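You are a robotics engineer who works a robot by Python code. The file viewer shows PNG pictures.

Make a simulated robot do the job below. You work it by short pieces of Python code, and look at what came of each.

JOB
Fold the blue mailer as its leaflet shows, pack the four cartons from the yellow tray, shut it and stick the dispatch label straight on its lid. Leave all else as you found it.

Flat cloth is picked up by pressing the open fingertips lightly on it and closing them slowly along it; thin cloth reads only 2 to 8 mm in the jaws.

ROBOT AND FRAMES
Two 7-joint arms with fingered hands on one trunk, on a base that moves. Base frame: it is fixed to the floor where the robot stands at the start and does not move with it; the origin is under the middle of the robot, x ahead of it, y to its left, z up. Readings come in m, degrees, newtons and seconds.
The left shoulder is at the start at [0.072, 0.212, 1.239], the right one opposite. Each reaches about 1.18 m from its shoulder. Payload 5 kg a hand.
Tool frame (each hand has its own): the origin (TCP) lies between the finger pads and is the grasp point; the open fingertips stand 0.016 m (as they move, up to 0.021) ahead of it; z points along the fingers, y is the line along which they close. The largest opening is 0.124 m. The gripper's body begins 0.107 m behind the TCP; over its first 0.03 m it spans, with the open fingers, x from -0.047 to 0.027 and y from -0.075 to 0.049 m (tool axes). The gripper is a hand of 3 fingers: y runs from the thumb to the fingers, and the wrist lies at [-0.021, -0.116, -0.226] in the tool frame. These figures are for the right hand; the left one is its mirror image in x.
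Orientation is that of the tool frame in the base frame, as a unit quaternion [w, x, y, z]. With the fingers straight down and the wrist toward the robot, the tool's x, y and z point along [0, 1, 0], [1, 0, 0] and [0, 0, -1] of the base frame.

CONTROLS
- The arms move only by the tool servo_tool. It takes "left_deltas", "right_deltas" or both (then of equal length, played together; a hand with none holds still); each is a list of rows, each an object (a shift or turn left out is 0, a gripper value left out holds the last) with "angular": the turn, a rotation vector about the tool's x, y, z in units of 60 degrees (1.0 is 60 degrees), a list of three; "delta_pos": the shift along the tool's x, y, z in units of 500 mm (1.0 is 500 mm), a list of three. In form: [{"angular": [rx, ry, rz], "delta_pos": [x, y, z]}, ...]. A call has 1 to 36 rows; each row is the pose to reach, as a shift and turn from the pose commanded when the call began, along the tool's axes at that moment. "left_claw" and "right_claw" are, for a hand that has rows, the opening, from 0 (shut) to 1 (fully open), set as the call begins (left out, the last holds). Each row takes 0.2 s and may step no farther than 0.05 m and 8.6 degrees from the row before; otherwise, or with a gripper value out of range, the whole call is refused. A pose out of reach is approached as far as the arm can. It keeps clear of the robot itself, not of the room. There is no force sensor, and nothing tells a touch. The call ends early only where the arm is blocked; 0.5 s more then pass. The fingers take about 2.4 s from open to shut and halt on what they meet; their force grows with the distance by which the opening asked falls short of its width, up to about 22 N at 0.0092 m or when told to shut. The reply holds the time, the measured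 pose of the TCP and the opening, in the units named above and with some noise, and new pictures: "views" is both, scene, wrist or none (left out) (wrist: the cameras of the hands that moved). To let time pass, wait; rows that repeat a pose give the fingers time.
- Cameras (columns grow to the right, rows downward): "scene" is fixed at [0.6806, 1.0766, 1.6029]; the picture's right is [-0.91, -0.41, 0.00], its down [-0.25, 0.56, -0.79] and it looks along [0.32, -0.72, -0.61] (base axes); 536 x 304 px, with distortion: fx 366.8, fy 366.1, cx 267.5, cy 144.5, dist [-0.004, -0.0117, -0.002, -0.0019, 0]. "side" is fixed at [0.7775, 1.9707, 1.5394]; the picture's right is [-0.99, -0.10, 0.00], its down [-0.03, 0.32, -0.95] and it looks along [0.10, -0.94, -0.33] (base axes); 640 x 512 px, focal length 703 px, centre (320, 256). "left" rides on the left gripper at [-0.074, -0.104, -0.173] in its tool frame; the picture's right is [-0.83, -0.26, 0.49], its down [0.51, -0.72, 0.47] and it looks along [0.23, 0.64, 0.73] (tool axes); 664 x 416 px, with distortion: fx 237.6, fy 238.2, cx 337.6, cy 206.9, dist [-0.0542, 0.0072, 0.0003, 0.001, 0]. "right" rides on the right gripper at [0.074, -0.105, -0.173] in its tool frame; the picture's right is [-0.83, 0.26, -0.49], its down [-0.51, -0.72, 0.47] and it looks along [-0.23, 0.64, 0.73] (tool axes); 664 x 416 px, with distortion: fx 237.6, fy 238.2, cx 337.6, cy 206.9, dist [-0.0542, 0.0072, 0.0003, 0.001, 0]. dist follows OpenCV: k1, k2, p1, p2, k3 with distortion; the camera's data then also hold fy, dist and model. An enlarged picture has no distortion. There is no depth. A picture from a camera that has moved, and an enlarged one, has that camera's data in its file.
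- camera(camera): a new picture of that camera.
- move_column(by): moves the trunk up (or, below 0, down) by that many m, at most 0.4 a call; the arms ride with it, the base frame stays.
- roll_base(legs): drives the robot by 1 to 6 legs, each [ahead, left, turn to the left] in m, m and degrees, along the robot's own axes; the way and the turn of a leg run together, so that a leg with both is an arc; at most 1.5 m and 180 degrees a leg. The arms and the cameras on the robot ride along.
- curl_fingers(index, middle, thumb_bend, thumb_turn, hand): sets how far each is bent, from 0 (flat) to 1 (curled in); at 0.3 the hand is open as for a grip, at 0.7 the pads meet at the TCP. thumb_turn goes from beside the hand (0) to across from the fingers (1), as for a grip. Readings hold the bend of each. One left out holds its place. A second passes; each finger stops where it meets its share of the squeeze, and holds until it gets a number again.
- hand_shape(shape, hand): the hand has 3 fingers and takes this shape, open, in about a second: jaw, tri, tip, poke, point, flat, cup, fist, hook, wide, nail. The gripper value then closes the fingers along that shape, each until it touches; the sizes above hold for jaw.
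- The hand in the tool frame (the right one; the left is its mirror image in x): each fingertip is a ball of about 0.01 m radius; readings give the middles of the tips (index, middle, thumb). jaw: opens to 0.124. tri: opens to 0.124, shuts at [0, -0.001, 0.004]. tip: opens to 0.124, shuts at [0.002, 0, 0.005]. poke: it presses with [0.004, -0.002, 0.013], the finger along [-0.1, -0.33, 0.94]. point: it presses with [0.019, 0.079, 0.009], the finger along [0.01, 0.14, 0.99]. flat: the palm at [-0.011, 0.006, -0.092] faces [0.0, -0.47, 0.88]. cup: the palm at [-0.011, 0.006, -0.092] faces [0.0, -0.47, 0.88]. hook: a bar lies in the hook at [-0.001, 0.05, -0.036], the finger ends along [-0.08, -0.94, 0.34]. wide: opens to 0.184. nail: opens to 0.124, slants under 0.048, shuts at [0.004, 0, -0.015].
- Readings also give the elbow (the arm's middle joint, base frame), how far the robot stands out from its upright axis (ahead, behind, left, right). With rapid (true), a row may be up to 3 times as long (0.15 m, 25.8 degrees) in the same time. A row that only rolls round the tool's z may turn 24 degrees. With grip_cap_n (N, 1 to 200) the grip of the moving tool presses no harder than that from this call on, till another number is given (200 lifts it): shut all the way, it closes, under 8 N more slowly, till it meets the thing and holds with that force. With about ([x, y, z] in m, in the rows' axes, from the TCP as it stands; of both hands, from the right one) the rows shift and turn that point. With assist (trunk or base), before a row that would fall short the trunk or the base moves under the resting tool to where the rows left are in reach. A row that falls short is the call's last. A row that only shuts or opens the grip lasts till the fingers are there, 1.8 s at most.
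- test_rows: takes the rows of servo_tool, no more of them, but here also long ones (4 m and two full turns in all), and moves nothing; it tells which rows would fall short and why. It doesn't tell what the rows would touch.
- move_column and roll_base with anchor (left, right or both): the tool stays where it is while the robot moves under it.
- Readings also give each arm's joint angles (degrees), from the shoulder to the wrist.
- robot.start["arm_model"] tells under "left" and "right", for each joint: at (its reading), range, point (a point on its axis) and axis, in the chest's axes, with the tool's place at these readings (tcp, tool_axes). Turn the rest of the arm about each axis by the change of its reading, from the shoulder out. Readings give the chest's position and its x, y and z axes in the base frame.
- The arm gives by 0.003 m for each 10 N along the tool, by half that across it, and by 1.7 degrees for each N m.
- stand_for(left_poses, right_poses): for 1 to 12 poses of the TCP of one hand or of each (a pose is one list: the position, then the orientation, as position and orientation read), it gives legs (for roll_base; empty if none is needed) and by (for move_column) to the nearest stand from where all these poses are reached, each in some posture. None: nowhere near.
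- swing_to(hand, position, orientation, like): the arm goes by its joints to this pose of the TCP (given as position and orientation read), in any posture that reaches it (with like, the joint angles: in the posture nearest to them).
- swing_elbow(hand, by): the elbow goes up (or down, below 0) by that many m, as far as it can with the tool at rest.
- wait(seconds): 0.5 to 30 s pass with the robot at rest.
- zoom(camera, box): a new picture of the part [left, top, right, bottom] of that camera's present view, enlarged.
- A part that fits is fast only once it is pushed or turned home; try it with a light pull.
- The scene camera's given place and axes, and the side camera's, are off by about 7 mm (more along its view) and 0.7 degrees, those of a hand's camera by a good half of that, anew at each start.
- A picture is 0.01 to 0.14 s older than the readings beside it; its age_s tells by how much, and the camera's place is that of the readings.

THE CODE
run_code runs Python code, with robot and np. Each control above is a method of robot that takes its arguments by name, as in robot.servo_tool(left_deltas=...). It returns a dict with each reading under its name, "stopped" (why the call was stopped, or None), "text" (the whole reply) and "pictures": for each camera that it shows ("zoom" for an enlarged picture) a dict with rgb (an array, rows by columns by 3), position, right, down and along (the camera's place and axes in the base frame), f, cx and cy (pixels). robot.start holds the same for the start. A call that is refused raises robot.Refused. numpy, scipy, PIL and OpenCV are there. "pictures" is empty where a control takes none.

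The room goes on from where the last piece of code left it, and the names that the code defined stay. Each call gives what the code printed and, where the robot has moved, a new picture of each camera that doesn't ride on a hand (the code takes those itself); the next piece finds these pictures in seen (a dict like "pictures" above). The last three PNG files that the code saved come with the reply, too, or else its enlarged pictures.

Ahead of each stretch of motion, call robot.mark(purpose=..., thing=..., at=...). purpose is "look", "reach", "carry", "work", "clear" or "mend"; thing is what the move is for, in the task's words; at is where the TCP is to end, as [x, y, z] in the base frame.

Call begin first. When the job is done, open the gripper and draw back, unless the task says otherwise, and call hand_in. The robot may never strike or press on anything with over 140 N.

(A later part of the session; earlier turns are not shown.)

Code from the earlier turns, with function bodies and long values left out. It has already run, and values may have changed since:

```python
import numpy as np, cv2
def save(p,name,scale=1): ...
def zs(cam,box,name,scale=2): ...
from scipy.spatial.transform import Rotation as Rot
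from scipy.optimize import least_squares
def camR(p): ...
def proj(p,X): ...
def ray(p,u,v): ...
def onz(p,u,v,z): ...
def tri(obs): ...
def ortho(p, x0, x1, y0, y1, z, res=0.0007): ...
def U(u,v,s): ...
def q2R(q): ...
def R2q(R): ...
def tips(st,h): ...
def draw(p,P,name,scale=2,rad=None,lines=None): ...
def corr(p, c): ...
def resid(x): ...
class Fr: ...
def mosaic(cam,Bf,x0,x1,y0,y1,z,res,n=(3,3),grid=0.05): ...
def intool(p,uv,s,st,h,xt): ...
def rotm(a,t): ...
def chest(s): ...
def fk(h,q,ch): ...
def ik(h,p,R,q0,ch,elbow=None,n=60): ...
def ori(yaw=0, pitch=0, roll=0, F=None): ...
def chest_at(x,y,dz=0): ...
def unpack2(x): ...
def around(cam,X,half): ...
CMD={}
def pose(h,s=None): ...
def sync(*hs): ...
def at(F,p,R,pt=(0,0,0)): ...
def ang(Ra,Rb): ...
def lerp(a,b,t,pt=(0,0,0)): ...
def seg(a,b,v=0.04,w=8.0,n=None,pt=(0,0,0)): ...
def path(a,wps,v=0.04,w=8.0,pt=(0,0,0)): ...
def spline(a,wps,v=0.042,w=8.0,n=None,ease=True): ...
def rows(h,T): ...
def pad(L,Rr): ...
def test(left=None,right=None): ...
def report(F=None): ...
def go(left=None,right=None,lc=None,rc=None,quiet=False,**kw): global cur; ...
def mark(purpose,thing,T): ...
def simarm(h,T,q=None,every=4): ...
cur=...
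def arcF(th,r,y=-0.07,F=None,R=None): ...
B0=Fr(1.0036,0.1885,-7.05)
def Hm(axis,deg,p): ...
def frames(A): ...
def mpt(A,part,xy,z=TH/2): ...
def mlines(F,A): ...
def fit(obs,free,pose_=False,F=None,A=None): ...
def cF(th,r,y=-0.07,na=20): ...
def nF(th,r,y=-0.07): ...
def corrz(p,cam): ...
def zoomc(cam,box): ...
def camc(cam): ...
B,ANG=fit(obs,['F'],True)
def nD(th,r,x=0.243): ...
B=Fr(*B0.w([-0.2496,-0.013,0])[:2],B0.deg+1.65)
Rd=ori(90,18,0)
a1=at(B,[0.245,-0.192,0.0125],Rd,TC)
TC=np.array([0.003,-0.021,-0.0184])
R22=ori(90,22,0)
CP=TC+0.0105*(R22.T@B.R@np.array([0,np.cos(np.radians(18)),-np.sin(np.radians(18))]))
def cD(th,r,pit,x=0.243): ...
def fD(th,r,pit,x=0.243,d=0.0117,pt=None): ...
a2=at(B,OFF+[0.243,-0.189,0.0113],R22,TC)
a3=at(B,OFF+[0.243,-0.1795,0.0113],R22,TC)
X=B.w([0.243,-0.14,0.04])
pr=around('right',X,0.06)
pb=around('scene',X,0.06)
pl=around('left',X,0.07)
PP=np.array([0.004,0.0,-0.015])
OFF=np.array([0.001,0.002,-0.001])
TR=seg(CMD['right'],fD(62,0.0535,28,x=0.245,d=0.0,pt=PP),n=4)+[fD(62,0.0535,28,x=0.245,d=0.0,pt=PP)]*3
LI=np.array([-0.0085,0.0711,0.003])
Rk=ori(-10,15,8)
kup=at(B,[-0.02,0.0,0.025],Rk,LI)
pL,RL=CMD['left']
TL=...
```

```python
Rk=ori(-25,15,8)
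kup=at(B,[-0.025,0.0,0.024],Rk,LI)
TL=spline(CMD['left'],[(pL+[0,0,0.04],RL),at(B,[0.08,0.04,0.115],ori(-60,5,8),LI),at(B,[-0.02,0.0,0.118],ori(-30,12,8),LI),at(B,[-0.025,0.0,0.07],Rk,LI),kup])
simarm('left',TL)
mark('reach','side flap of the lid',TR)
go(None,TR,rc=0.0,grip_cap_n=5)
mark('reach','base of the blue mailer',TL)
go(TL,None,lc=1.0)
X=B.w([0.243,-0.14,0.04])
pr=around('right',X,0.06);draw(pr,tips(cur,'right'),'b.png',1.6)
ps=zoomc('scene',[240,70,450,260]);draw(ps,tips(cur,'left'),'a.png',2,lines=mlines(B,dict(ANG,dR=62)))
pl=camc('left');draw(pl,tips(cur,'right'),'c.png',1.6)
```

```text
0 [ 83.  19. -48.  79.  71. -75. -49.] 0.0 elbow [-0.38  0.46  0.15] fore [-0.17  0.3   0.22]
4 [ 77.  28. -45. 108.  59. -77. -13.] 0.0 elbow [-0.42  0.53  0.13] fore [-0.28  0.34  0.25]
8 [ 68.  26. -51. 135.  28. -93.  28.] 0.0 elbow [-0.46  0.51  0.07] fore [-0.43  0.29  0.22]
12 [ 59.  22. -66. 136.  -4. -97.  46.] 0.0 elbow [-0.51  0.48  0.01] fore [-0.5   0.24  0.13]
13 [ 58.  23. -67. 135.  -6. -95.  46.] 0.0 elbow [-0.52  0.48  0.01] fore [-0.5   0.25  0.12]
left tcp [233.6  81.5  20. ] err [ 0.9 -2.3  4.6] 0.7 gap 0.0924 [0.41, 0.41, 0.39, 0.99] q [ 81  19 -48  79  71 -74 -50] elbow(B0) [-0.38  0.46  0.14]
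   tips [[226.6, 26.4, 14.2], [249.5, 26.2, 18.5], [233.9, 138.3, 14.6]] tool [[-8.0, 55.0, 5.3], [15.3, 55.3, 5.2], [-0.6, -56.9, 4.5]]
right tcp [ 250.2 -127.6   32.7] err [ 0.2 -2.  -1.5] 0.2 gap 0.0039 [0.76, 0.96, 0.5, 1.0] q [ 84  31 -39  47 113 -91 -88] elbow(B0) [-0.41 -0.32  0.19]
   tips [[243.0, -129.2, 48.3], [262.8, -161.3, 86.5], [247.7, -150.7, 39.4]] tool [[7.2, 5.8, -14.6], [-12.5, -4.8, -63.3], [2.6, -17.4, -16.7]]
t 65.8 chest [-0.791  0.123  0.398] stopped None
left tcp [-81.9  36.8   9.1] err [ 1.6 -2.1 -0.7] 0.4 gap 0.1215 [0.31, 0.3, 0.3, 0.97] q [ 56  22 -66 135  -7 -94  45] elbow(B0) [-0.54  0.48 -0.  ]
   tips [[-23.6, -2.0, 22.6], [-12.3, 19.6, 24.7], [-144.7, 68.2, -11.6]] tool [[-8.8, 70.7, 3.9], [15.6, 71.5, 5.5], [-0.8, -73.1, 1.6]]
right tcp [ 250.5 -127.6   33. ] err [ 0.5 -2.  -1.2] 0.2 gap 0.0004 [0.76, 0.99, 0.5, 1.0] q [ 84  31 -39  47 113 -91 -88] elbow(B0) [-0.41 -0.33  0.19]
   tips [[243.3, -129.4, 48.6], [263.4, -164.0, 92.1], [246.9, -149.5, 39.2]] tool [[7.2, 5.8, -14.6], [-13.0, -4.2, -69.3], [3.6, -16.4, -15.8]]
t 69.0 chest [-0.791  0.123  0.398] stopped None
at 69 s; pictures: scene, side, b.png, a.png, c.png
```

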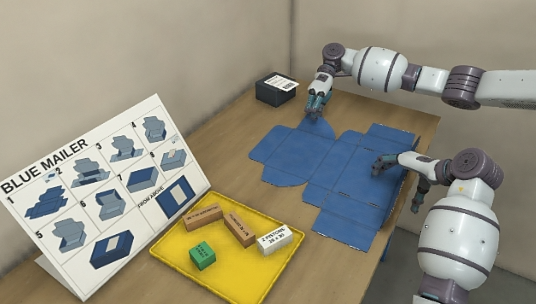

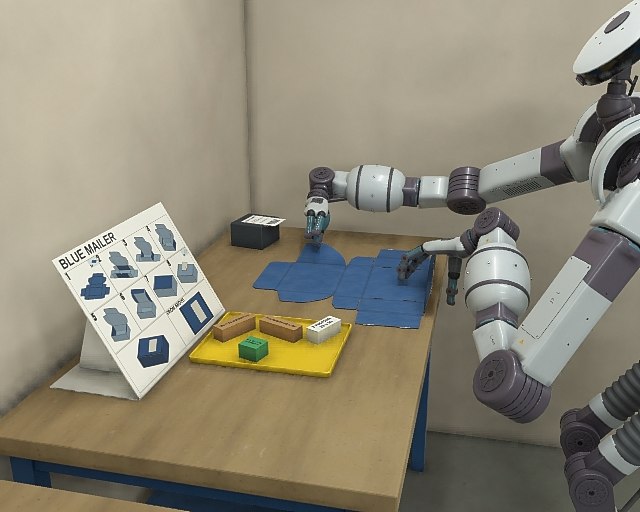

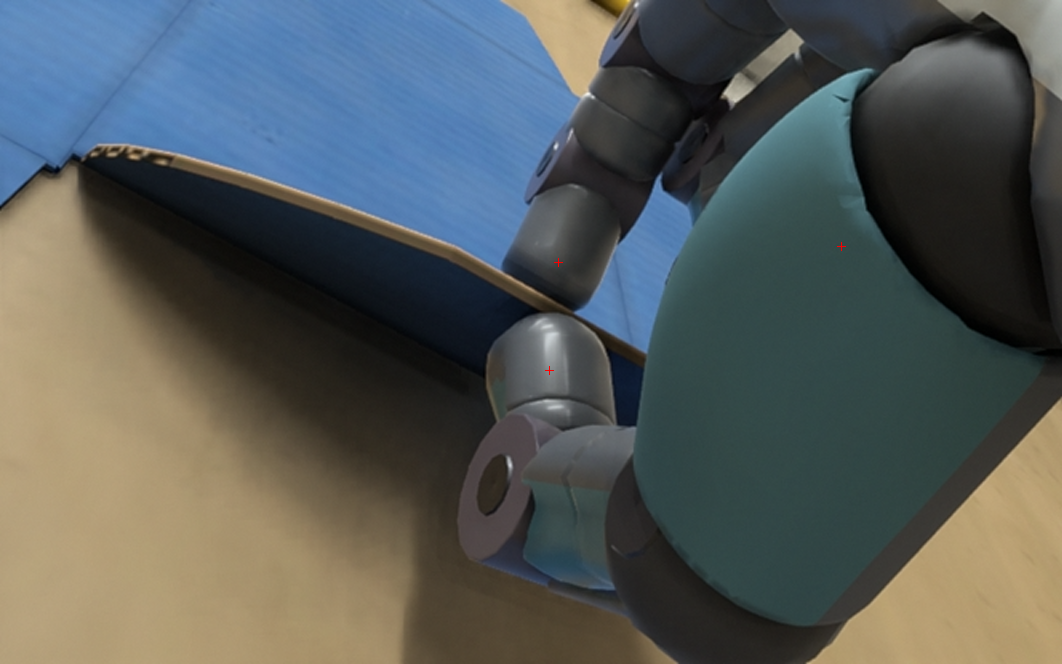

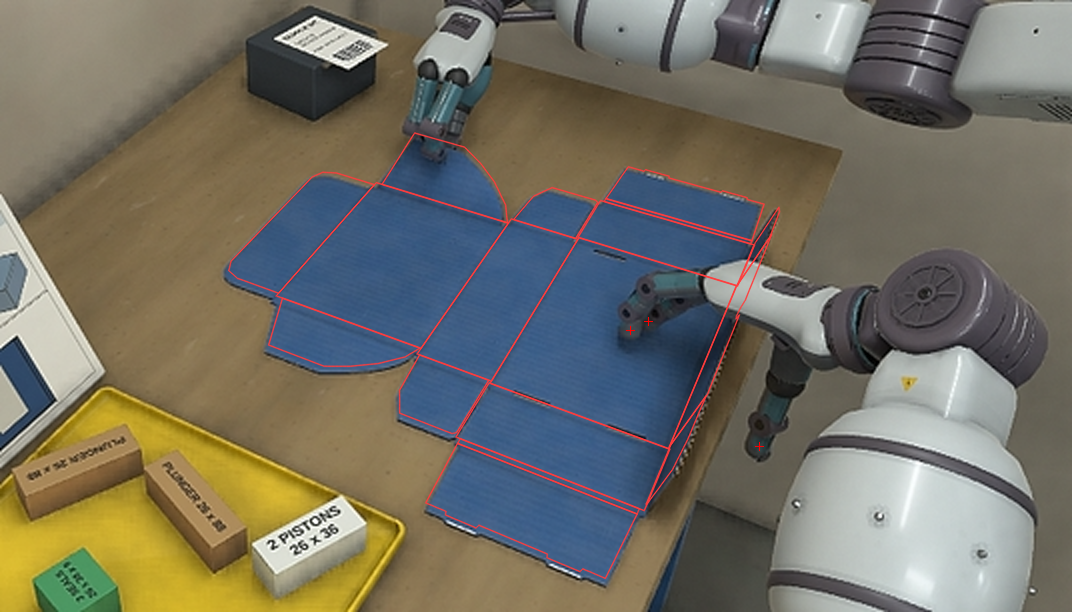

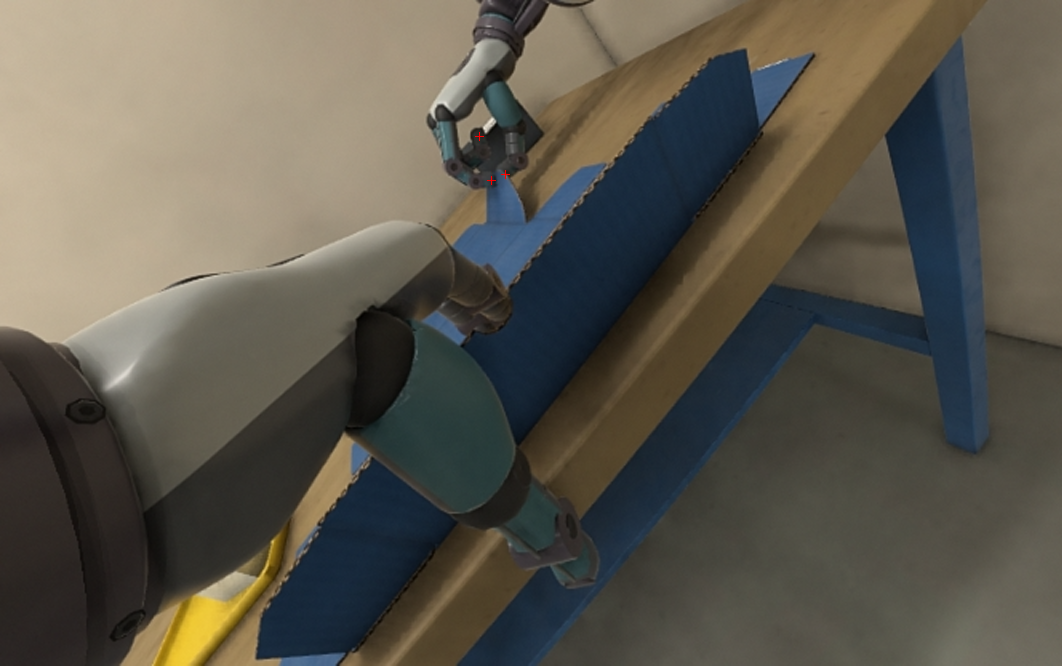

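```python
obs=[(ps,(265,350),2,'dL',(277,173.5)),(ps,(609,255),2,'base',(42,-114.5)),(ps,(532,397),2,'base',(42,114.5)),(ps,(627,432),2,'base',(-42,114.5)),(ps,(426,511),2,'bL',(73.5,272)),(ps,(603,584),2,'bL',(-73.5,272)),(ps,(628,168),2,'bR',(73.5,-272)),
(pr,(77,157),1.6,'base',(153,-109.5)),(pr,(452,250),1.6,'dR',(219,-173.5)),(pl,(814,55),1.6,'bR',(-73.5,-272)),(pl,(746,49),1.6,'eFR',(-85,-193)) if False else (pl,(718,56),1.6,'eFR',(-146,-168)),(pl,(746,49),1.6,'eFR',(-134,-193))]
B,ANG=fit(obs,['dR','F'],True,A=dict(ANG,dR=60)); report()
tp=tips(cur,'right'); pin=B.l((tp[0]*11+tp[2]*9.5)/20.5); print('pinch',pin)
PPt=(B.w(pin)-pose('right')[0])@pose('right')[1]; print(PPt)
ERR=pose('right')[0]-CMD['right'][0]
def Ry(d): return rotm([0,-1,0],np.radians(d))
def swing(th,phi,hrot):
    h1=np.array([0.0795,0,0.0012]);h2=np.array([0.152,0,0.0012])
    p=h2+Ry(phi)@(pin-h2); p=h1+Ry(th)@(p-h1)
    R=B.R@Ry(hrot)@B.R.T@CMD0[1]
    return B.w(p)-ERR-R@PPt,R
CMD0=CMD['right']
plan=[(1,2,3),(4,4,8),(9,6,15),(15,7,22),(22,8,30),(30,8,38),(38,8,45),(46,8,52),(54,8,58),(62,8,64),(70,8,68),(78,8,72),(86,8,75),(94,8,77),(102,7,78),(110,6,78),(118,5,78),(125,4,78),(131,3,78),(136,2,78)]
SW=[swing(*k) for k in plan]
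for k,T in zip(plan,SW): print(k,(B.l(T[0]+T[1]@PPt)*1000).round(0))
simarm('right',SW,every=2); test(None,SW)
```

```text
{'dR': np.float64(47.4), 'F': np.float64(77.5)} pose(B0) [-249.9   -7.3    0. ] 2.09 res mm [ 0.2  0.1  0.6 -0.5 -0.8  0.5 -1.2 -0.3 -1.1 -1.7  2.   0.1 -4.   0.7
 -0.8 -1.3 -0.2 -0.1  3.2 -0.3 -0.7  1.5  1.1  0.3]
left tcp [-81.5  31.7   9.1] err [ 1.5 -2.1 -0.7] 0.4 gap 0.1215 [0.31, 0.3, 0.3, 0.97] q [ 56  22 -66 135  -7 -94  45] elbow(B0) [-0.54  0.48 -0.  ]
   tips [[-23.5, -7.5, 22.6], [-12.0, 14.0, 24.7], [-144.0, 63.5, -11.6]] tool [[-8.8, 70.7, 3.9], [15.6, 71.5, 5.5], [-0.8, -73.1, 1.6]]
right tcp [ 249.7 -135.2   33. ] err [ 0.5 -2.1 -1.2] 0.2 gap 0.0004 [0.76, 0.99, 0.5, 1.0] q [ 84  31 -39  47 113 -91 -88] elbow(B0) [-0.41 -0.33  0.19]
   tips [[242.4, -136.9, 48.6], [262.3, -171.7, 92.1], [245.9, -157.1, 39.2]] tool [[7.2, 5.8, -14.6], [-13.0, -4.2, -69.3], [3.6, -16.4, -15.8]]
t 69.0 chest [-0.791  0.123  0.398] stopped None
pinch [ 0.24403251 -0.1462872   0.04423949]
[ 0.00553171 -0.0044878  -0.0151561 ]
(1, 2, 3) [ 241. -144.   51.]
(4, 4, 8) [ 236. -144.   63.]
(9, 6, 15) [ 228. -144.   79.]
(15, 7, 22) [ 218. -144.   96.]
(22, 8, 30) [ 204. -144.  113.]
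(30, 8, 38) [ 188. -144.  129.]
(38, 8, 45) [ 169. -144.  143.]
(46, 8, 52) [ 149. -144.  154.]
(54, 8, 58) [ 127. -144.  163.]
(62, 8, 64) [ 104. -144.  168.]
(70, 8, 68) [  81. -144.  169.]
(78, 8, 72) [  58. -144.  168.]
(86, 8, 75) [  35. -144.  164.]
(94, 8, 77) [  13. -144.  156.]
(102, 7, 78) [  -7. -144.  146.]
(110, 6, 78) [ -25. -144.  134.]
(118, 5, 78) [ -41. -144.  120.]
(125, 4, 78) [ -54. -144.  106.]
(131, 3, 78) [ -63. -144.   93.]
(136, 2, 78) [ -70. -144.   82.]
0 [ 83.  33. -38.  51. 113. -89. -89.] 0.0 elbow [-0.42 -0.33  0.18] fore [-0.16 -0.34  0.18]
2 [ 78.  38. -34.  65. 114. -83. -92.] 0.0 elbow [-0.46 -0.37  0.16] fore [-0.2  -0.35  0.19]
4 [ 71.  43. -28.  79. 114. -75. -99.] 0.0 elbow [-0.51 -0.4   0.15] fore [-0.25 -0.37  0.2 ]
6 [  62.   47.  -22.   92.  116.  -67. -108.] 0.0 elbow [-0.56 -0.43  0.13] fore [-0.31 -0.38  0.21]
8 [  52.   50.  -14.  102.  117.  -61. -118.] 0.0 elbow [-0.62 -0.45  0.12] fore [-0.37 -0.39  0.2 ]
10 [  40.   51.   -5.  110.  119.  -57. -127.] 0.0 elbow [-0.68 -0.46  0.1 ] fore [-0.43 -0.39  0.19]
12 [  29.   50.    3.  116.  121.  -55. -136.] 0.0 elbow [-0.73 -0.46  0.08] fore [-0.49 -0.39  0.17]
14 [  20.   48.    9.  120.  122.  -55. -141.] 0.0 elbow [-0.78 -0.45  0.07] fore [-0.53 -0.39  0.15]
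16 [  13.   46.   13.  123.  122.  -56. -145.] 0.0 elbow [-0.83 -0.44  0.06] fore [-0.57 -0.39  0.13]
18 [   9.   44.   14.  123.  122.  -57. -148.] 0.0 elbow [-0.85 -0.43  0.06] fore [-0.6  -0.38  0.11]
19 [   7.   43.   15.  123.  122.  -58. -150.] 0.0 elbow [-0.86 -0.42  0.05] fore [-0.61 -0.38  0.1 ]
every row is in reach
right fingertips at the last pose, as now bent (base frame): [[0.667, 0.083, 0.932], [0.626, 0.053, 0.96], [0.675, 0.063, 0.933]]
at 69 s; pictures: scene, side
```

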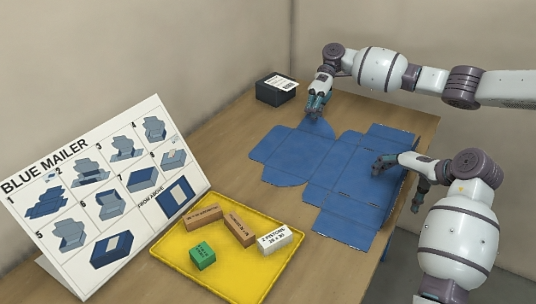

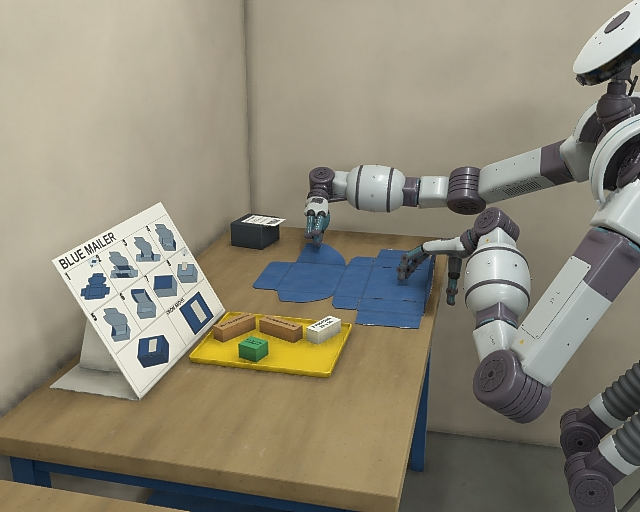

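```python
dn=(CMD['left'][0]+[0,0,-0.0135],CMD['left'][1])
TL=path(CMD['left'],[(CMD['left'][0]+[0,0,-0.008],dn[1],0.008),(*dn,0.003)])
TR=[CMD['right']]*3+SW[:9]
mark('work','back wall of the blue mailer',TR)
go(TL,TR)
A=dict(ANG,K=54,lid=8)
ps=zoomc('scene',[260,50,450,260]);draw(ps,None,'a.png',2,lines=mlines(B,A))
pd=zoomc('side',[290,170,480,335]);draw(pd,None,'b.png',1.6,lines=mlines(B,A))
```

```text
left tcp [-82.   31.1   2.4] err [ 1.1 -2.8  6.1] 1.8 gap 0.1211 [0.35, 0.3, 0.3, 0.97] q [ 55  22 -66 135  -9 -92  45] elbow(B0) [-0.54  0.48 -0.  ]
   tips [[-30.7, -4.1, 13.2], [-13.9, 12.2, 20.8], [-143.8, 63.0, -20.1]] tool [[-8.2, 62.3, 6.2], [14.5, 71.4, 4.1], [-0.8, -73.1, 1.6]]
right tcp [ 139.4 -134.8  161.4] err [ 0.1 -1.6  0.1] 0.4 gap 0.0 [0.76, 1.0, 0.5, 1.0] q [  52   50  -14  102  117  -60 -118] elbow(B0) [-0.62 -0.45  0.12]
   tips [[123.3, -136.8, 163.4], [95.7, -170.8, 203.7], [131.7, -154.9, 162.4]] tool [[6.9, 5.0, -14.0], [-13.0, -4.2, -69.3], [3.0, -14.6, -15.6]]
t 72.0 chest [-0.79   0.123  0.397] stopped None
at 72 s; pictures: scene, side, a.png, b.png
```

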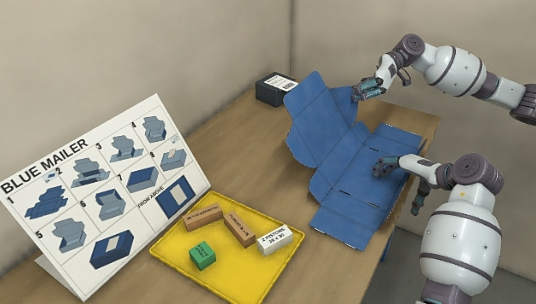

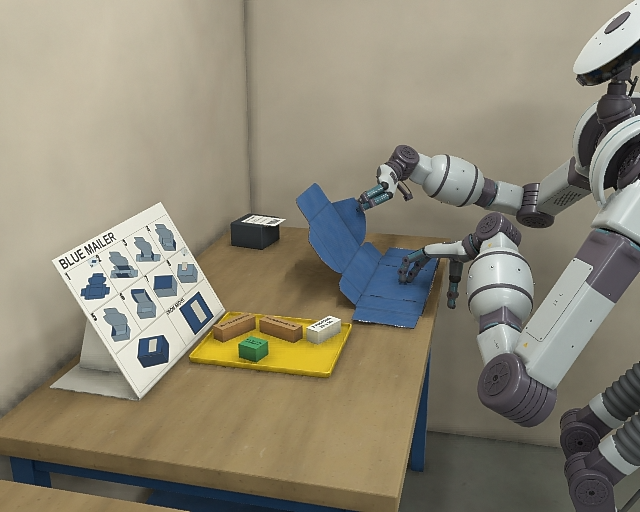

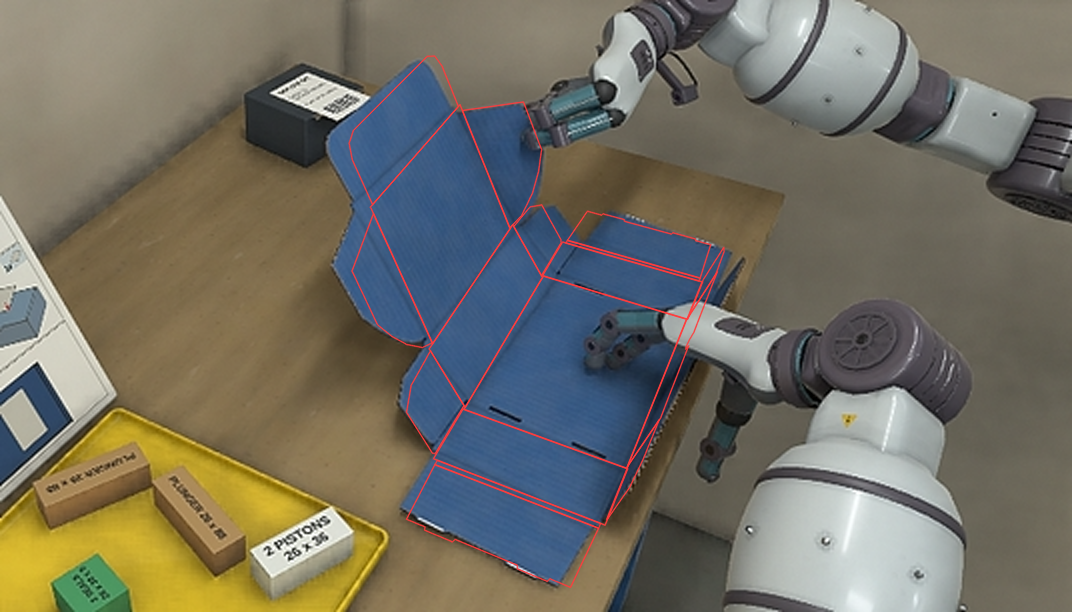

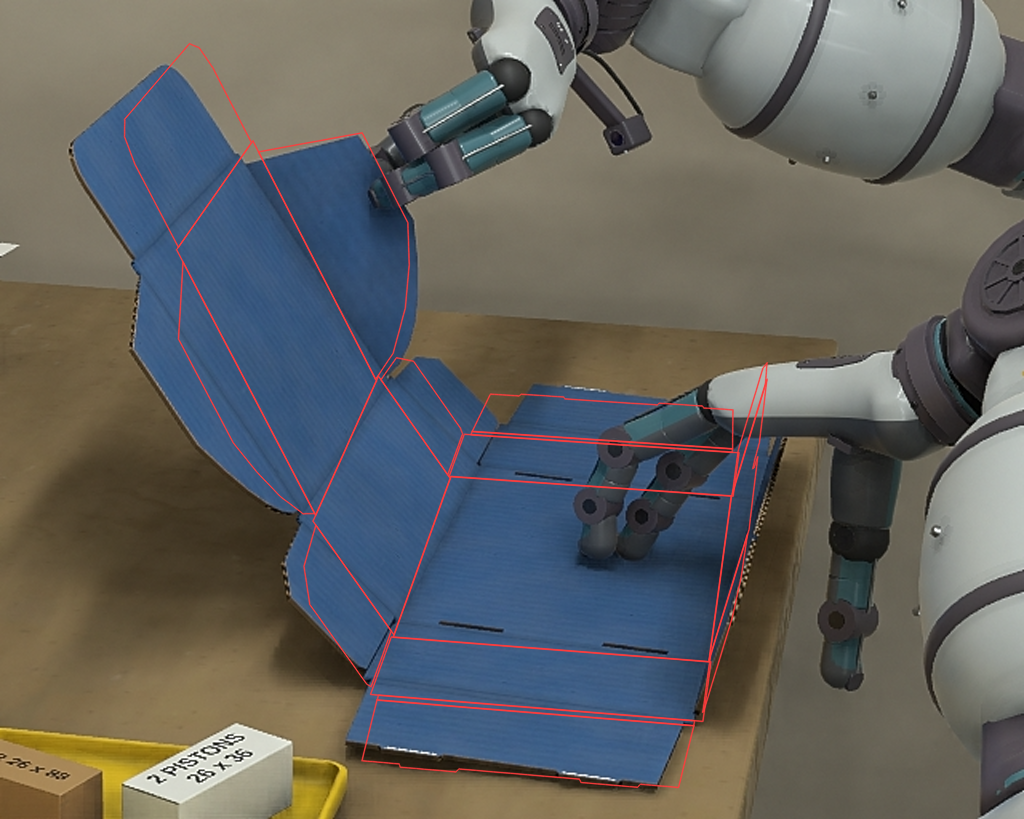

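```python
class Fr6:
    def __init__(s,o,R): s.o=o;s.R=R;s.deg=np.degrees(np.arctan2(R[1,0],R[0,0]))
    w=Fr.w; l=Fr.l
def fit6(obs,free,A):
    def un(x):
        a=dict(A);a.update(zip(free,x)); return Fr6(B.o+B.R@x[-6:-3]/1000,B.R@Rot.from_euler('xyz',x[-3:],degrees=True).as_matrix()),a
    def rs(x):
        f,a=un(x);r=[]
        for p,uv,s,part,xy in obs:
            Xw=f.w(mpt(a,part,xy)); r+=list((proj(p,Xw)[0]-U(*uv,s))*((Xw-p['position'])@p['along'])/p['f']*1000)
        return np.array(r+list(0.002*(x-x0)))
    x0=np.array([A[k] for k in free]+[0]*6,float); so=least_squares(rs,x0);f,a=un(so.x)
    print({k:round(float(a[k]),1) for k in free},'d',so.x[-6:].round(1),'res',np.round(so.fun[:2*len(obs)],1));return f,a
obs=[(ps,(505,414),2,'base',(42,114.5)),(ps,(588,451),2,'base',(-42,114.5)),(ps,(587,289),2,'base',(42,-114.5)),(ps,(401,509),2,'bL',(73.5,272)),(ps,(558,583),2,'bL',(-73.5,272)),(ps,(333,263),2,'dL',(277,173.5)),(ps,(743,258),2,'eFR',(-134,-193)),(ps,(427,346),2,'lid',(152,109.5)),(ps,(352,203),2,'lid',(306,109.5)),(ps,(457,107),2,'lid',(306,-109.5)),(ps,(523,102),2,'dR',(277,-173.5)),
(pd,(471,627),1.6,'base',(42,114.5)),(pd,(635,649),1.6,'base',(-42,114.5)),(pd,(543,477),1.6,'base',(42,-114.5)),(pd,(346,742),1.6,'bL',(73.5,272)),(pd,(657,785),1.6,'bL',(-73.5,272)),(pd,(131,349),1.6,'dL',(277,173.5)),(pd,(133,263),1.6,'lid',(306,109.5)),(pd,(242,155),1.6,'lid',(306,-109.5)),(pd,(298,513),1.6,'lid',(152,109.5)),(pd,(360,135),1.6,'dR',(277,-173.5)),(pd,(533,384),1.6,'bR',(73.5,-272)),(pd,(71,153),1.6,'tuck',(360,103)),(pd,(287,590),1.6,'eKL',(134,193))]
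f6,a=fit6(obs,['K','lid','tuck','dR','dL','F','eKL','sL','sR'],A)
draw(ps,None,'a.png',2,lines=mlines(f6,a));draw(pd,None,'b.png',1.6,lines=mlines(f6,a))
print(f6.l(tips(cur,'left')),f6.l(tips(cur,'right')))
```

```text
{'K': 40.7, 'lid': 13.5, 'tuck': -1.6, 'dR': 57.0, 'dL': -1.0, 'F': 77.2, 'eKL': 1.7, 'sL': 0.2, 'sR': 0.7} d [-8.6  4.5  5.3  0.3 -1.9 -3.7] res [-0.8  0.2 -0.1 -0.1  1.2  0.6 -2.5 -1.3 -0.7  3.1 -1.4  1.   0.5 -1.
 -1.4 -7.2  0.9  0.1 -2.3  0.1 -1.6  1.4 -0.1 -0.6  0.5 -0.6 -0.1  0.4
 -0.8 -1.1  0.5 -0.5  0.5 -1.7  1.9 -2.  -0.7 -1.   0.8 -0.1 -0.1  0.3
  0.1  0.   4.5  6.9  1.7  1.8]
[[-0.02119151 -0.0099878   0.00868781]
 [-0.00527349  0.00735796  0.01563413]
 [-0.13938536  0.04961216 -0.02109704]] [[ 0.14566641 -0.13183765  0.15410346]
 [ 0.1216856  -0.16734625  0.19536846]
 [ 0.15523689 -0.14941518  0.15293454]]
at 72 s; pictures: a.png, b.png
```

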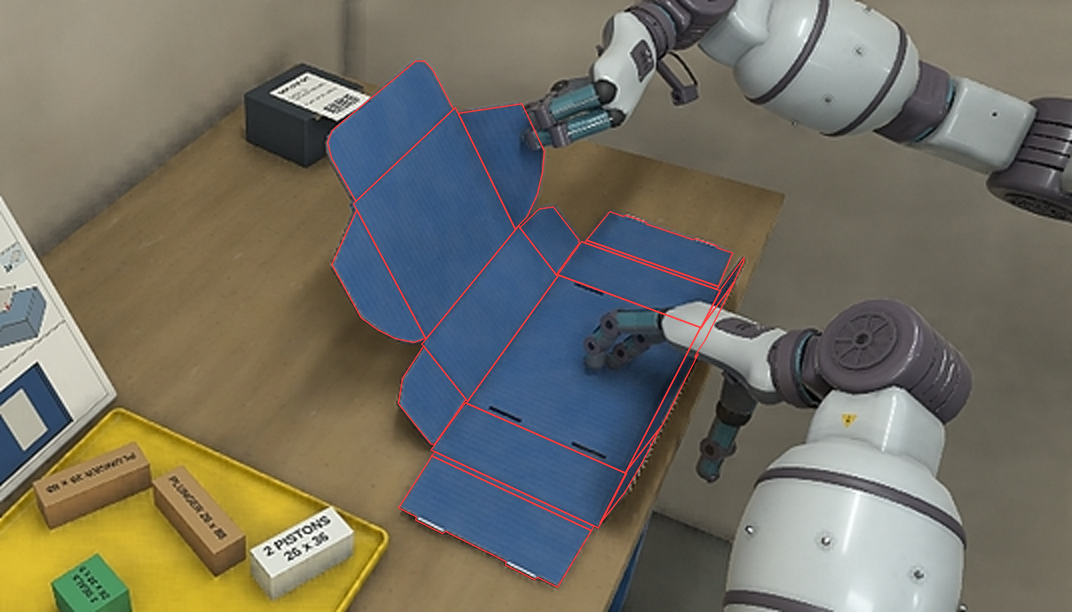

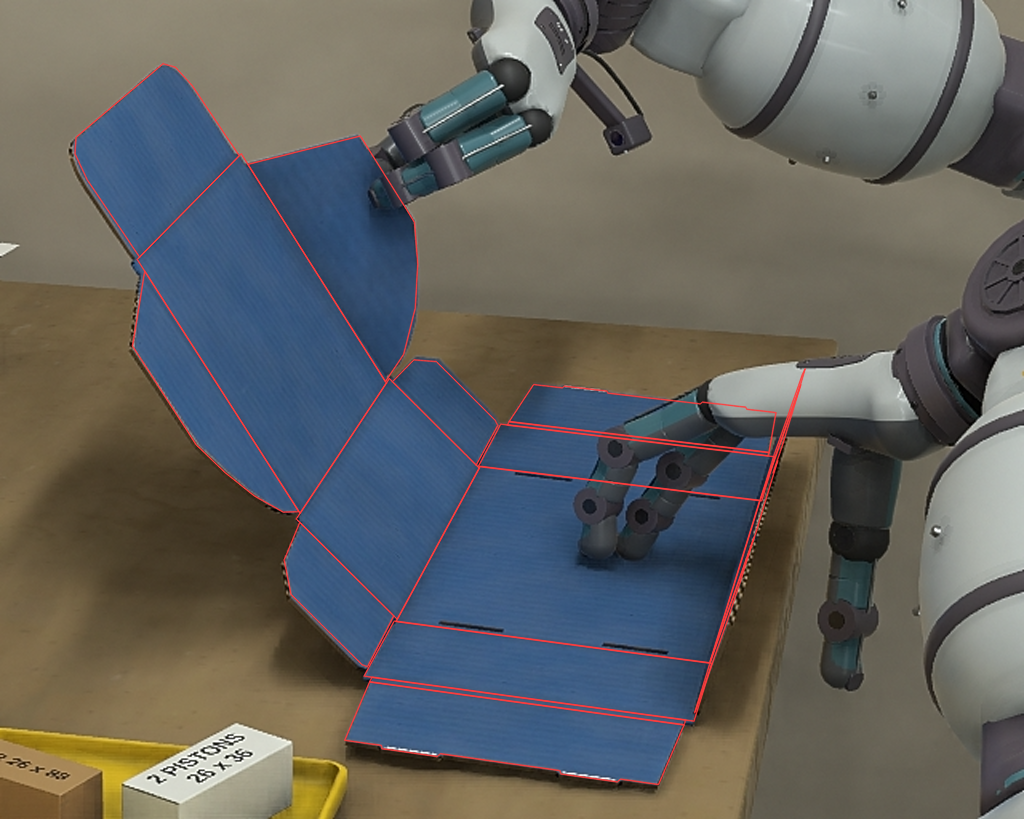

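```python
B=Fr(f6.o[0],f6.o[1],f6.deg); ANG=dict(a,tuck=0,dL=0,eKL=0,sL=0,sR=0)
tp=tips(cur,'right'); pw=(tp[0]*11+tp[2]*9.5)/20.5; p=f6.l(pw)
h1=np.array([0.0795,0,0.0012]);h2=np.array([0.152,0,0.0012])
p=h1+Ry(-a['K'])@(p-h1); pin=h2+Ry(-a['lid'])@(p-h2); print(pin)
PPt=(pw-pose('right')[0])@pose('right')[1]; ERR=pose('right')[0]-CMD['right'][0]; CMD0=CMD['right']
plan=[(44,20,6),(51,23,12),(59,24,17),(67,24,21),(75,24,24),(83,24,26),(91,23,27),(99,22,27),(106,21,27),(112,20,27),(117,19,27),(117,19,27)]
SW=[swing(*k) for k in plan]
print((B.l(pw)*1000).round(0))
for k,T in zip(plan,SW): print(k,(B.l(T[0]+T[1]@PPt)*1000).round(0),'cam',(B.l(T[0]+T[1]@[0.074,-0.105,-0.18])*1000).round(0))
simarm('right',SW,every=4)
```

```text
[ 0.24636096 -0.13998334  0.04993789]
[ 145. -141.  163.]
(44, 20, 6) [ 129. -138.  158.] cam [  20. -312.  139.]
(51, 23, 12) [ 104. -138.  162.] cam [  -2. -312.  132.]
(59, 24, 17) [  80. -138.  163.] cam [ -23. -312.  124.]
(67, 24, 21) [  57. -138.  161.] cam [ -43. -312.  115.]
(75, 24, 24) [  35. -138.  157.] cam [ -62. -312.  105.]
(83, 24, 26) [  14. -138.  149.] cam [ -82. -312.   94.]
(91, 23, 27) [  -5. -138.  140.] cam [ -99. -312.   84.]
(99, 22, 27) [ -22. -138.  128.] cam [-117. -312.   72.]
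(106, 21, 27) [ -36. -138.  117.] cam [-131. -312.   60.]
(112, 20, 27) [ -47. -138.  106.] cam [-142. -312.   49.]
(117, 19, 27) [ -55. -138.   96.] cam [-150. -312.   40.]
(117, 19, 27) [ -55. -138.   96.] cam [-150. -312.   40.]
0 [  47.   50.  -10.  105.  118.  -59. -124.] 0.0 elbow [-0.64 -0.45  0.1 ] fore [-0.4  -0.39  0.19]
4 [  25.   48.    6.  119.  120.  -54. -143.] 0.0 elbow [-0.76 -0.45  0.07] fore [-0.51 -0.38  0.15]
8 [  10.   43.   14.  125.  121.  -56. -152.] 0.0 elbow [-0.85 -0.42  0.05] fore [-0.59 -0.37  0.12]
11 [   7.   41.   15.  126.  121.  -57. -155.] 0.0 elbow [-0.87 -0.41  0.04] fore [-0.61 -0.37  0.1 ]
at 72 s; pictures: none, as the robot has not moved
```

```python
go(None,SW)
A=dict(ANG,K=117,lid=19)
ps=zoomc('scene',[260,70,470,260]);draw(ps,None,'a.png',2,lines=mlines(B,A))
pd=zoomc('side',[320,190,500,335]);draw(pd,None,'b.png',1.6,lines=mlines(B,A))
```

```text
left tcp [-75.1  22.1  -0.3] err [ 1.  -2.4  3.4] 1.5 gap 0.1211 [0.36, 0.3, 0.3, 0.97] q [ 55  22 -66 134  -9 -92  45] elbow(B0) [-0.54  0.48 -0.  ]
   tips [[-22.2, -9.3, 8.9], [-5.9, 7.8, 17.8], [-138.0, 49.8, -22.8]] tool [[-8.4, 61.2, 7.2], [14.5, 71.4, 4.1], [-0.4, -72.2, 2.3]]
right tcp [ -46.6 -129.6  102.4] err [-2.1 -2.4  2.3] 0.5 gap 0.0 [0.76, 1.0, 0.5, 1.0] q [   7   40   16  126  120  -57 -154] elbow(B0) [-0.87 -0.4   0.04]
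   tips [[-62.3, -134.3, 96.3], [-102.9, -167.0, 121.4], [-52.3, -151.2, 101.9]] tool [[7.5, 3.9, -15.3], [-13.2, -2.9, -68.9], [1.5, -15.6, -15.9]]
t 74.8 chest [-0.792  0.124  0.4  ] stopped None
at 75 s; pictures: scene, side, a.png, b.png
```

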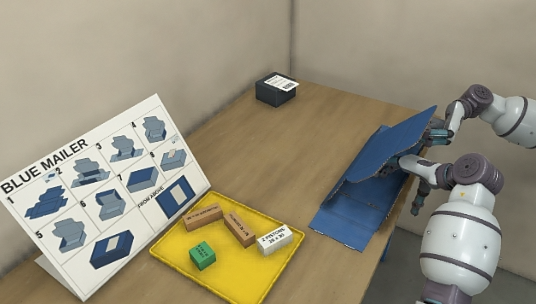

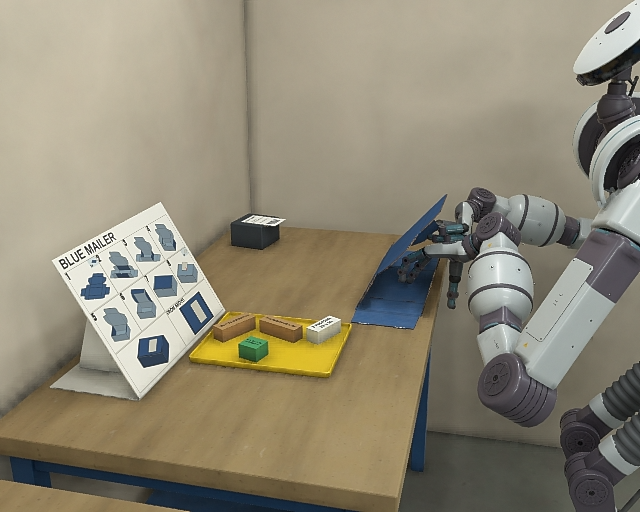

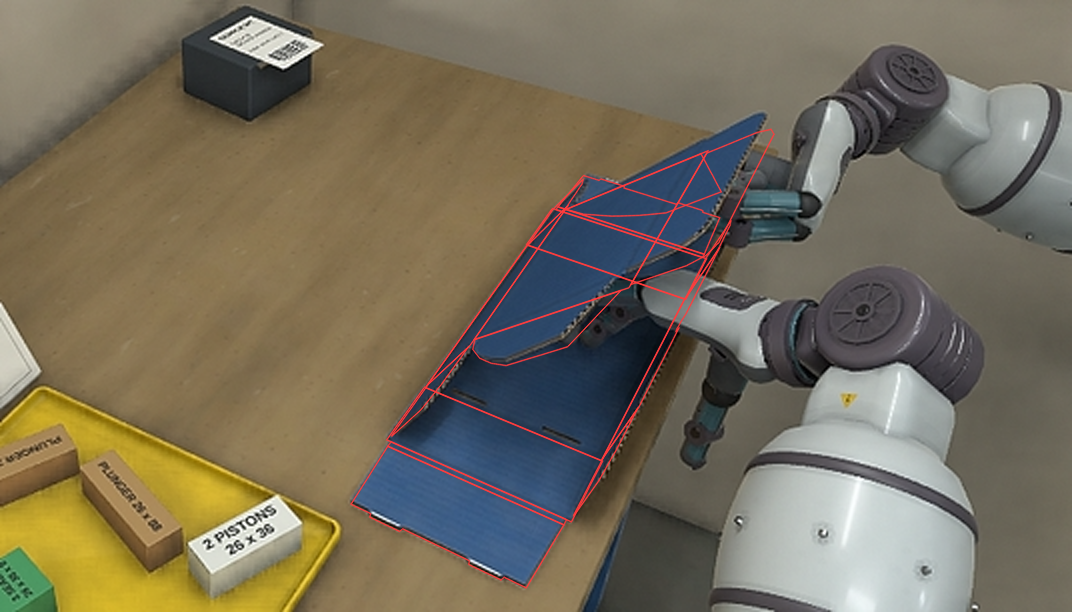

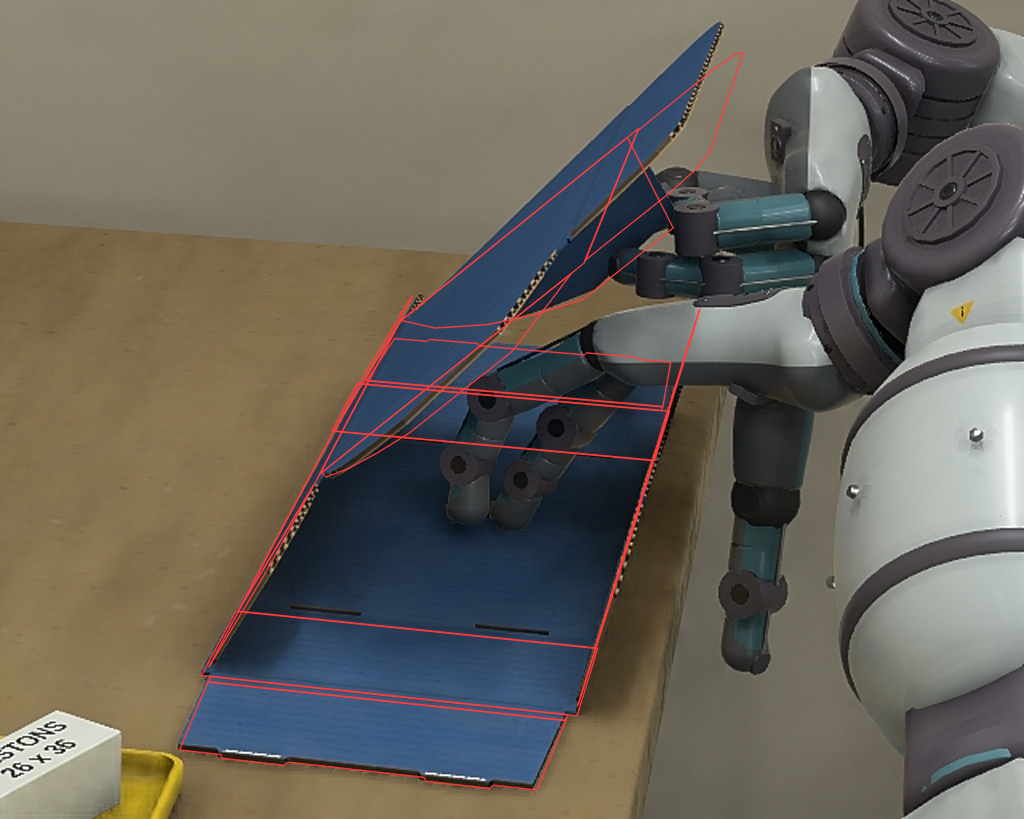

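```python
obs=[(ps,(561,436),2,'base',(-42,114.5)),(ps,(352,501),2,'bL',(73.5,272)),(ps,(526,585),2,'bL',(-73.5,272)),(ps,(585,176),2,'bR',(73.5,-272)),(ps,(563,337),2,'dL',(277,173.5)),(ps,(473,345),2,'lid',(152,109.5)),(ps,(507,360),2,'dL',(219,173.5)),
(pd,(325,610),1.6,'base',(42,114.5)),(pd,(512,629),1.6,'base',(-42,114.5)),(pd,(181,747),1.6,'bL',(73.5,272)),(pd,(534,785),1.6,'bL',(-73.5,272)),(pd,(503,328),1.6,'dL',(277,173.5)),(pd,(326,473),1.6,'lid',(152,109.5)),(pd,(569,241),1.6,'lid',(306,109.5)),(pd,(630,107),1.6,'lid',(306,-109.5)),(pd,(421,296),1.6,'eKR',(134,-193)),(pd,(270,572),1.6,'eKL',(134,193)),(pd,(618,594),1.6,'eFL',(-134,193))]
f,a=fit(obs,['K','lid','F'],True,A=A)
draw(pd,None,'b.png',1.6,lines=mlines(f,a))
B=f;ANG=a
tp=tips(cur,'right'); pw=(tp[0]*11+tp[2]*9.5)/20.5; p=B.l(pw);print(p)
p=h1+Ry(-a['K'])@(p-h1); pin=h2+Ry(-a['lid'])@(p-h2); print(pin, np.degrees(np.arctan2(pin[2],-pin[1]-0.1095)),np.hypot(pin[2],-pin[1]-0.1095))
pr=camc('right');draw(pr,None,'a.png',1.8);pl=camc('left');draw(pl,None,'c.png',1.8)
```

```text
{'K': np.float64(119.2), 'lid': np.float64(11.7), 'F': np.float64(75.0)} pose(B0) [-260.    -5.3    0. ] -1.89 res mm [ 0.4 -0.1 -0.2  0.3  0.3  0.3  1.3 -1.6 -0.4 -0.9  4.2 -4.2 -1.2 -0.
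  0.2  0.9  0.5  1.2 -0.5 -0.1  0.8  1.  -1.   2.3  0.5  0.9 -0.1  0.5
 -1.1  1.3 -1.8  2.3 -0.2  1.2 -0.8  2.1]
[-0.05567333 -0.14016504  0.09891539]
[ 0.2433606  -0.14016504  0.05402502] 60.420409193517465 0.06212123246306482
at 75 s; pictures: b.png, a.png, c.png
```

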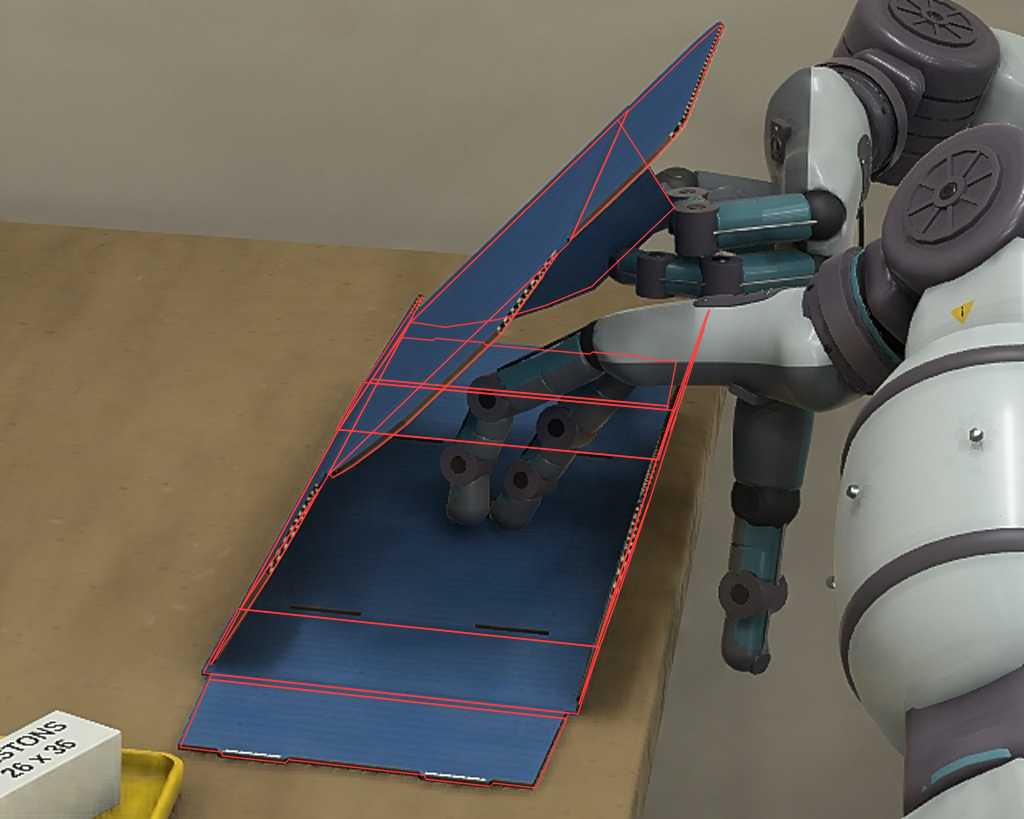

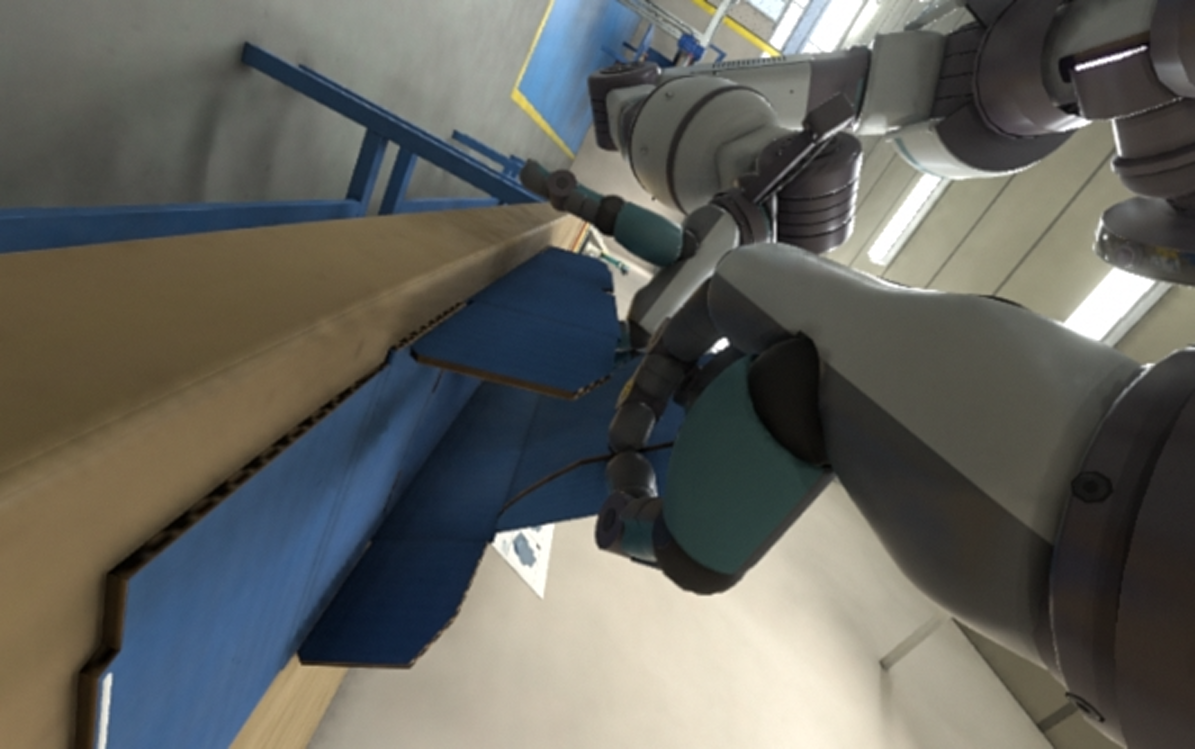

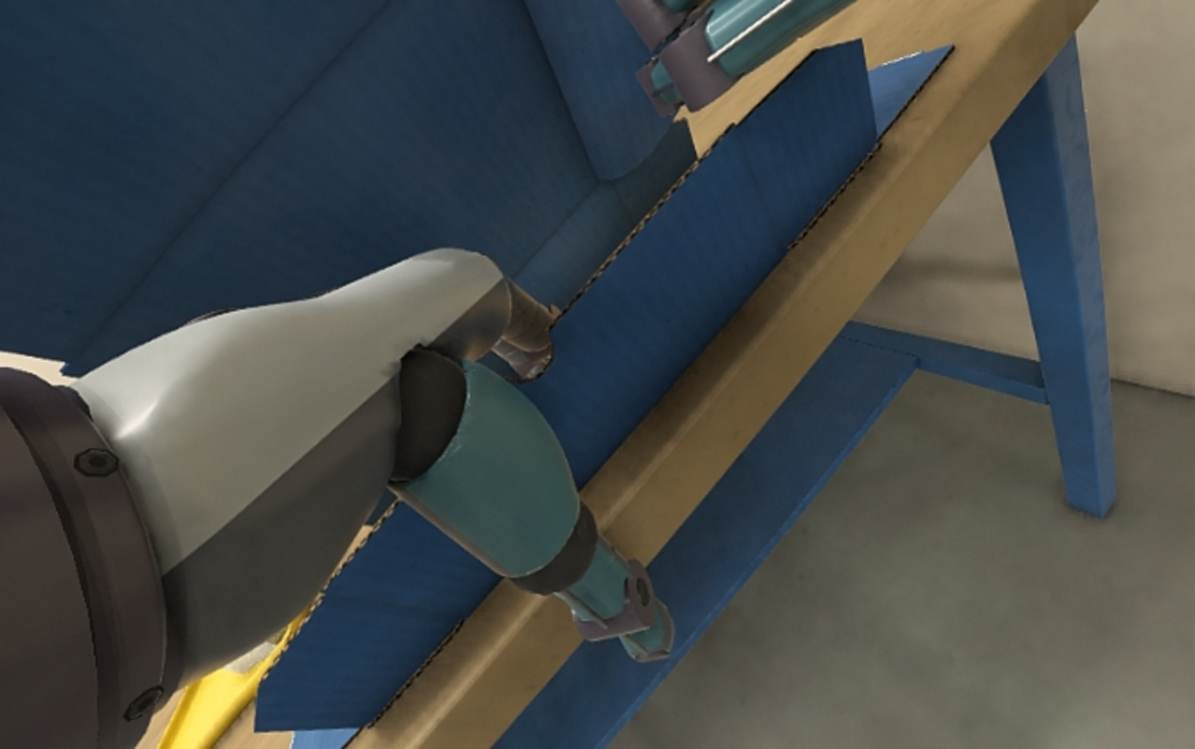

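```python
PPt=(pw-pose('right')[0])@pose('right')[1]; ERR=pose('right')[0]-CMD['right'][0]; CMD0=CMD['right']
SW=[swing(*k) for k in [(114,11,-3),(103,9,-11),(91,7,-19),(80,5,-27),(73,4,-35)]]
mark('work','back wall of the blue mailer',SW)
go(None,SW,quiet=True)
p0,R0=CMD['right']
out=(p0-R0@np.array([0,0.01,0.03])+B.R@[0,-0.02,0],R0)
TR=[CMD['right']]*2+spline(CMD['right'],[out,at(B,[0.10,-0.235,0.13],ori(90,25,-5))])
mark('clear','side flap of the lid',TR)
go(None,TR,rc=0.18)
A=dict(ANG,K=72,lid=3,dR=25)
ps=zoomc('scene',[260,50,470,260]);draw(ps,None,'a.png',2,lines=mlines(B,A))
pd=zoomc('side',[290,150,490,335]);draw(pd,None,'b.png',1.6,lines=mlines(B,A))
```

```text
left tcp [-74.7  25.3   0.1] err [ 0.4 -1.1  3.8] 1.4 gap 0.1214 [0.35, 0.3, 0.33, 0.97] q [ 55  22 -66 135  -9 -92  45] elbow(B0) [-0.54  0.48 -0.  ]
   tips [[-20.2, -6.3, 10.9], [-5.3, 11.4, 18.0], [-137.7, 52.6, -22.3]] tool [[-8.1, 63.0, 6.0], [14.5, 71.4, 4.1], [-0.4, -72.2, 2.3]]
right tcp [  98.7 -235.4  131. ] err [-1.3 -0.4  1. ] 0.2 gap 0.0241 [0.72, 0.93, 0.5, 1.0] q [ 64  59 -25  88 123 -84 -76] elbow(B0) [-0.6  -0.49  0.2 ]
   tips [[91.3, -223.0, 151.7], [107.7, -263.1, 183.0], [94.9, -262.2, 135.5]] tool [[5.6, 20.2, -14.0], [-13.5, -3.6, -58.0], [3.3, -22.3, -15.7]]
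t 80.6 chest [-0.792  0.123  0.398] stopped None
at 81 s; pictures: scene, side, a.png, b.png
```

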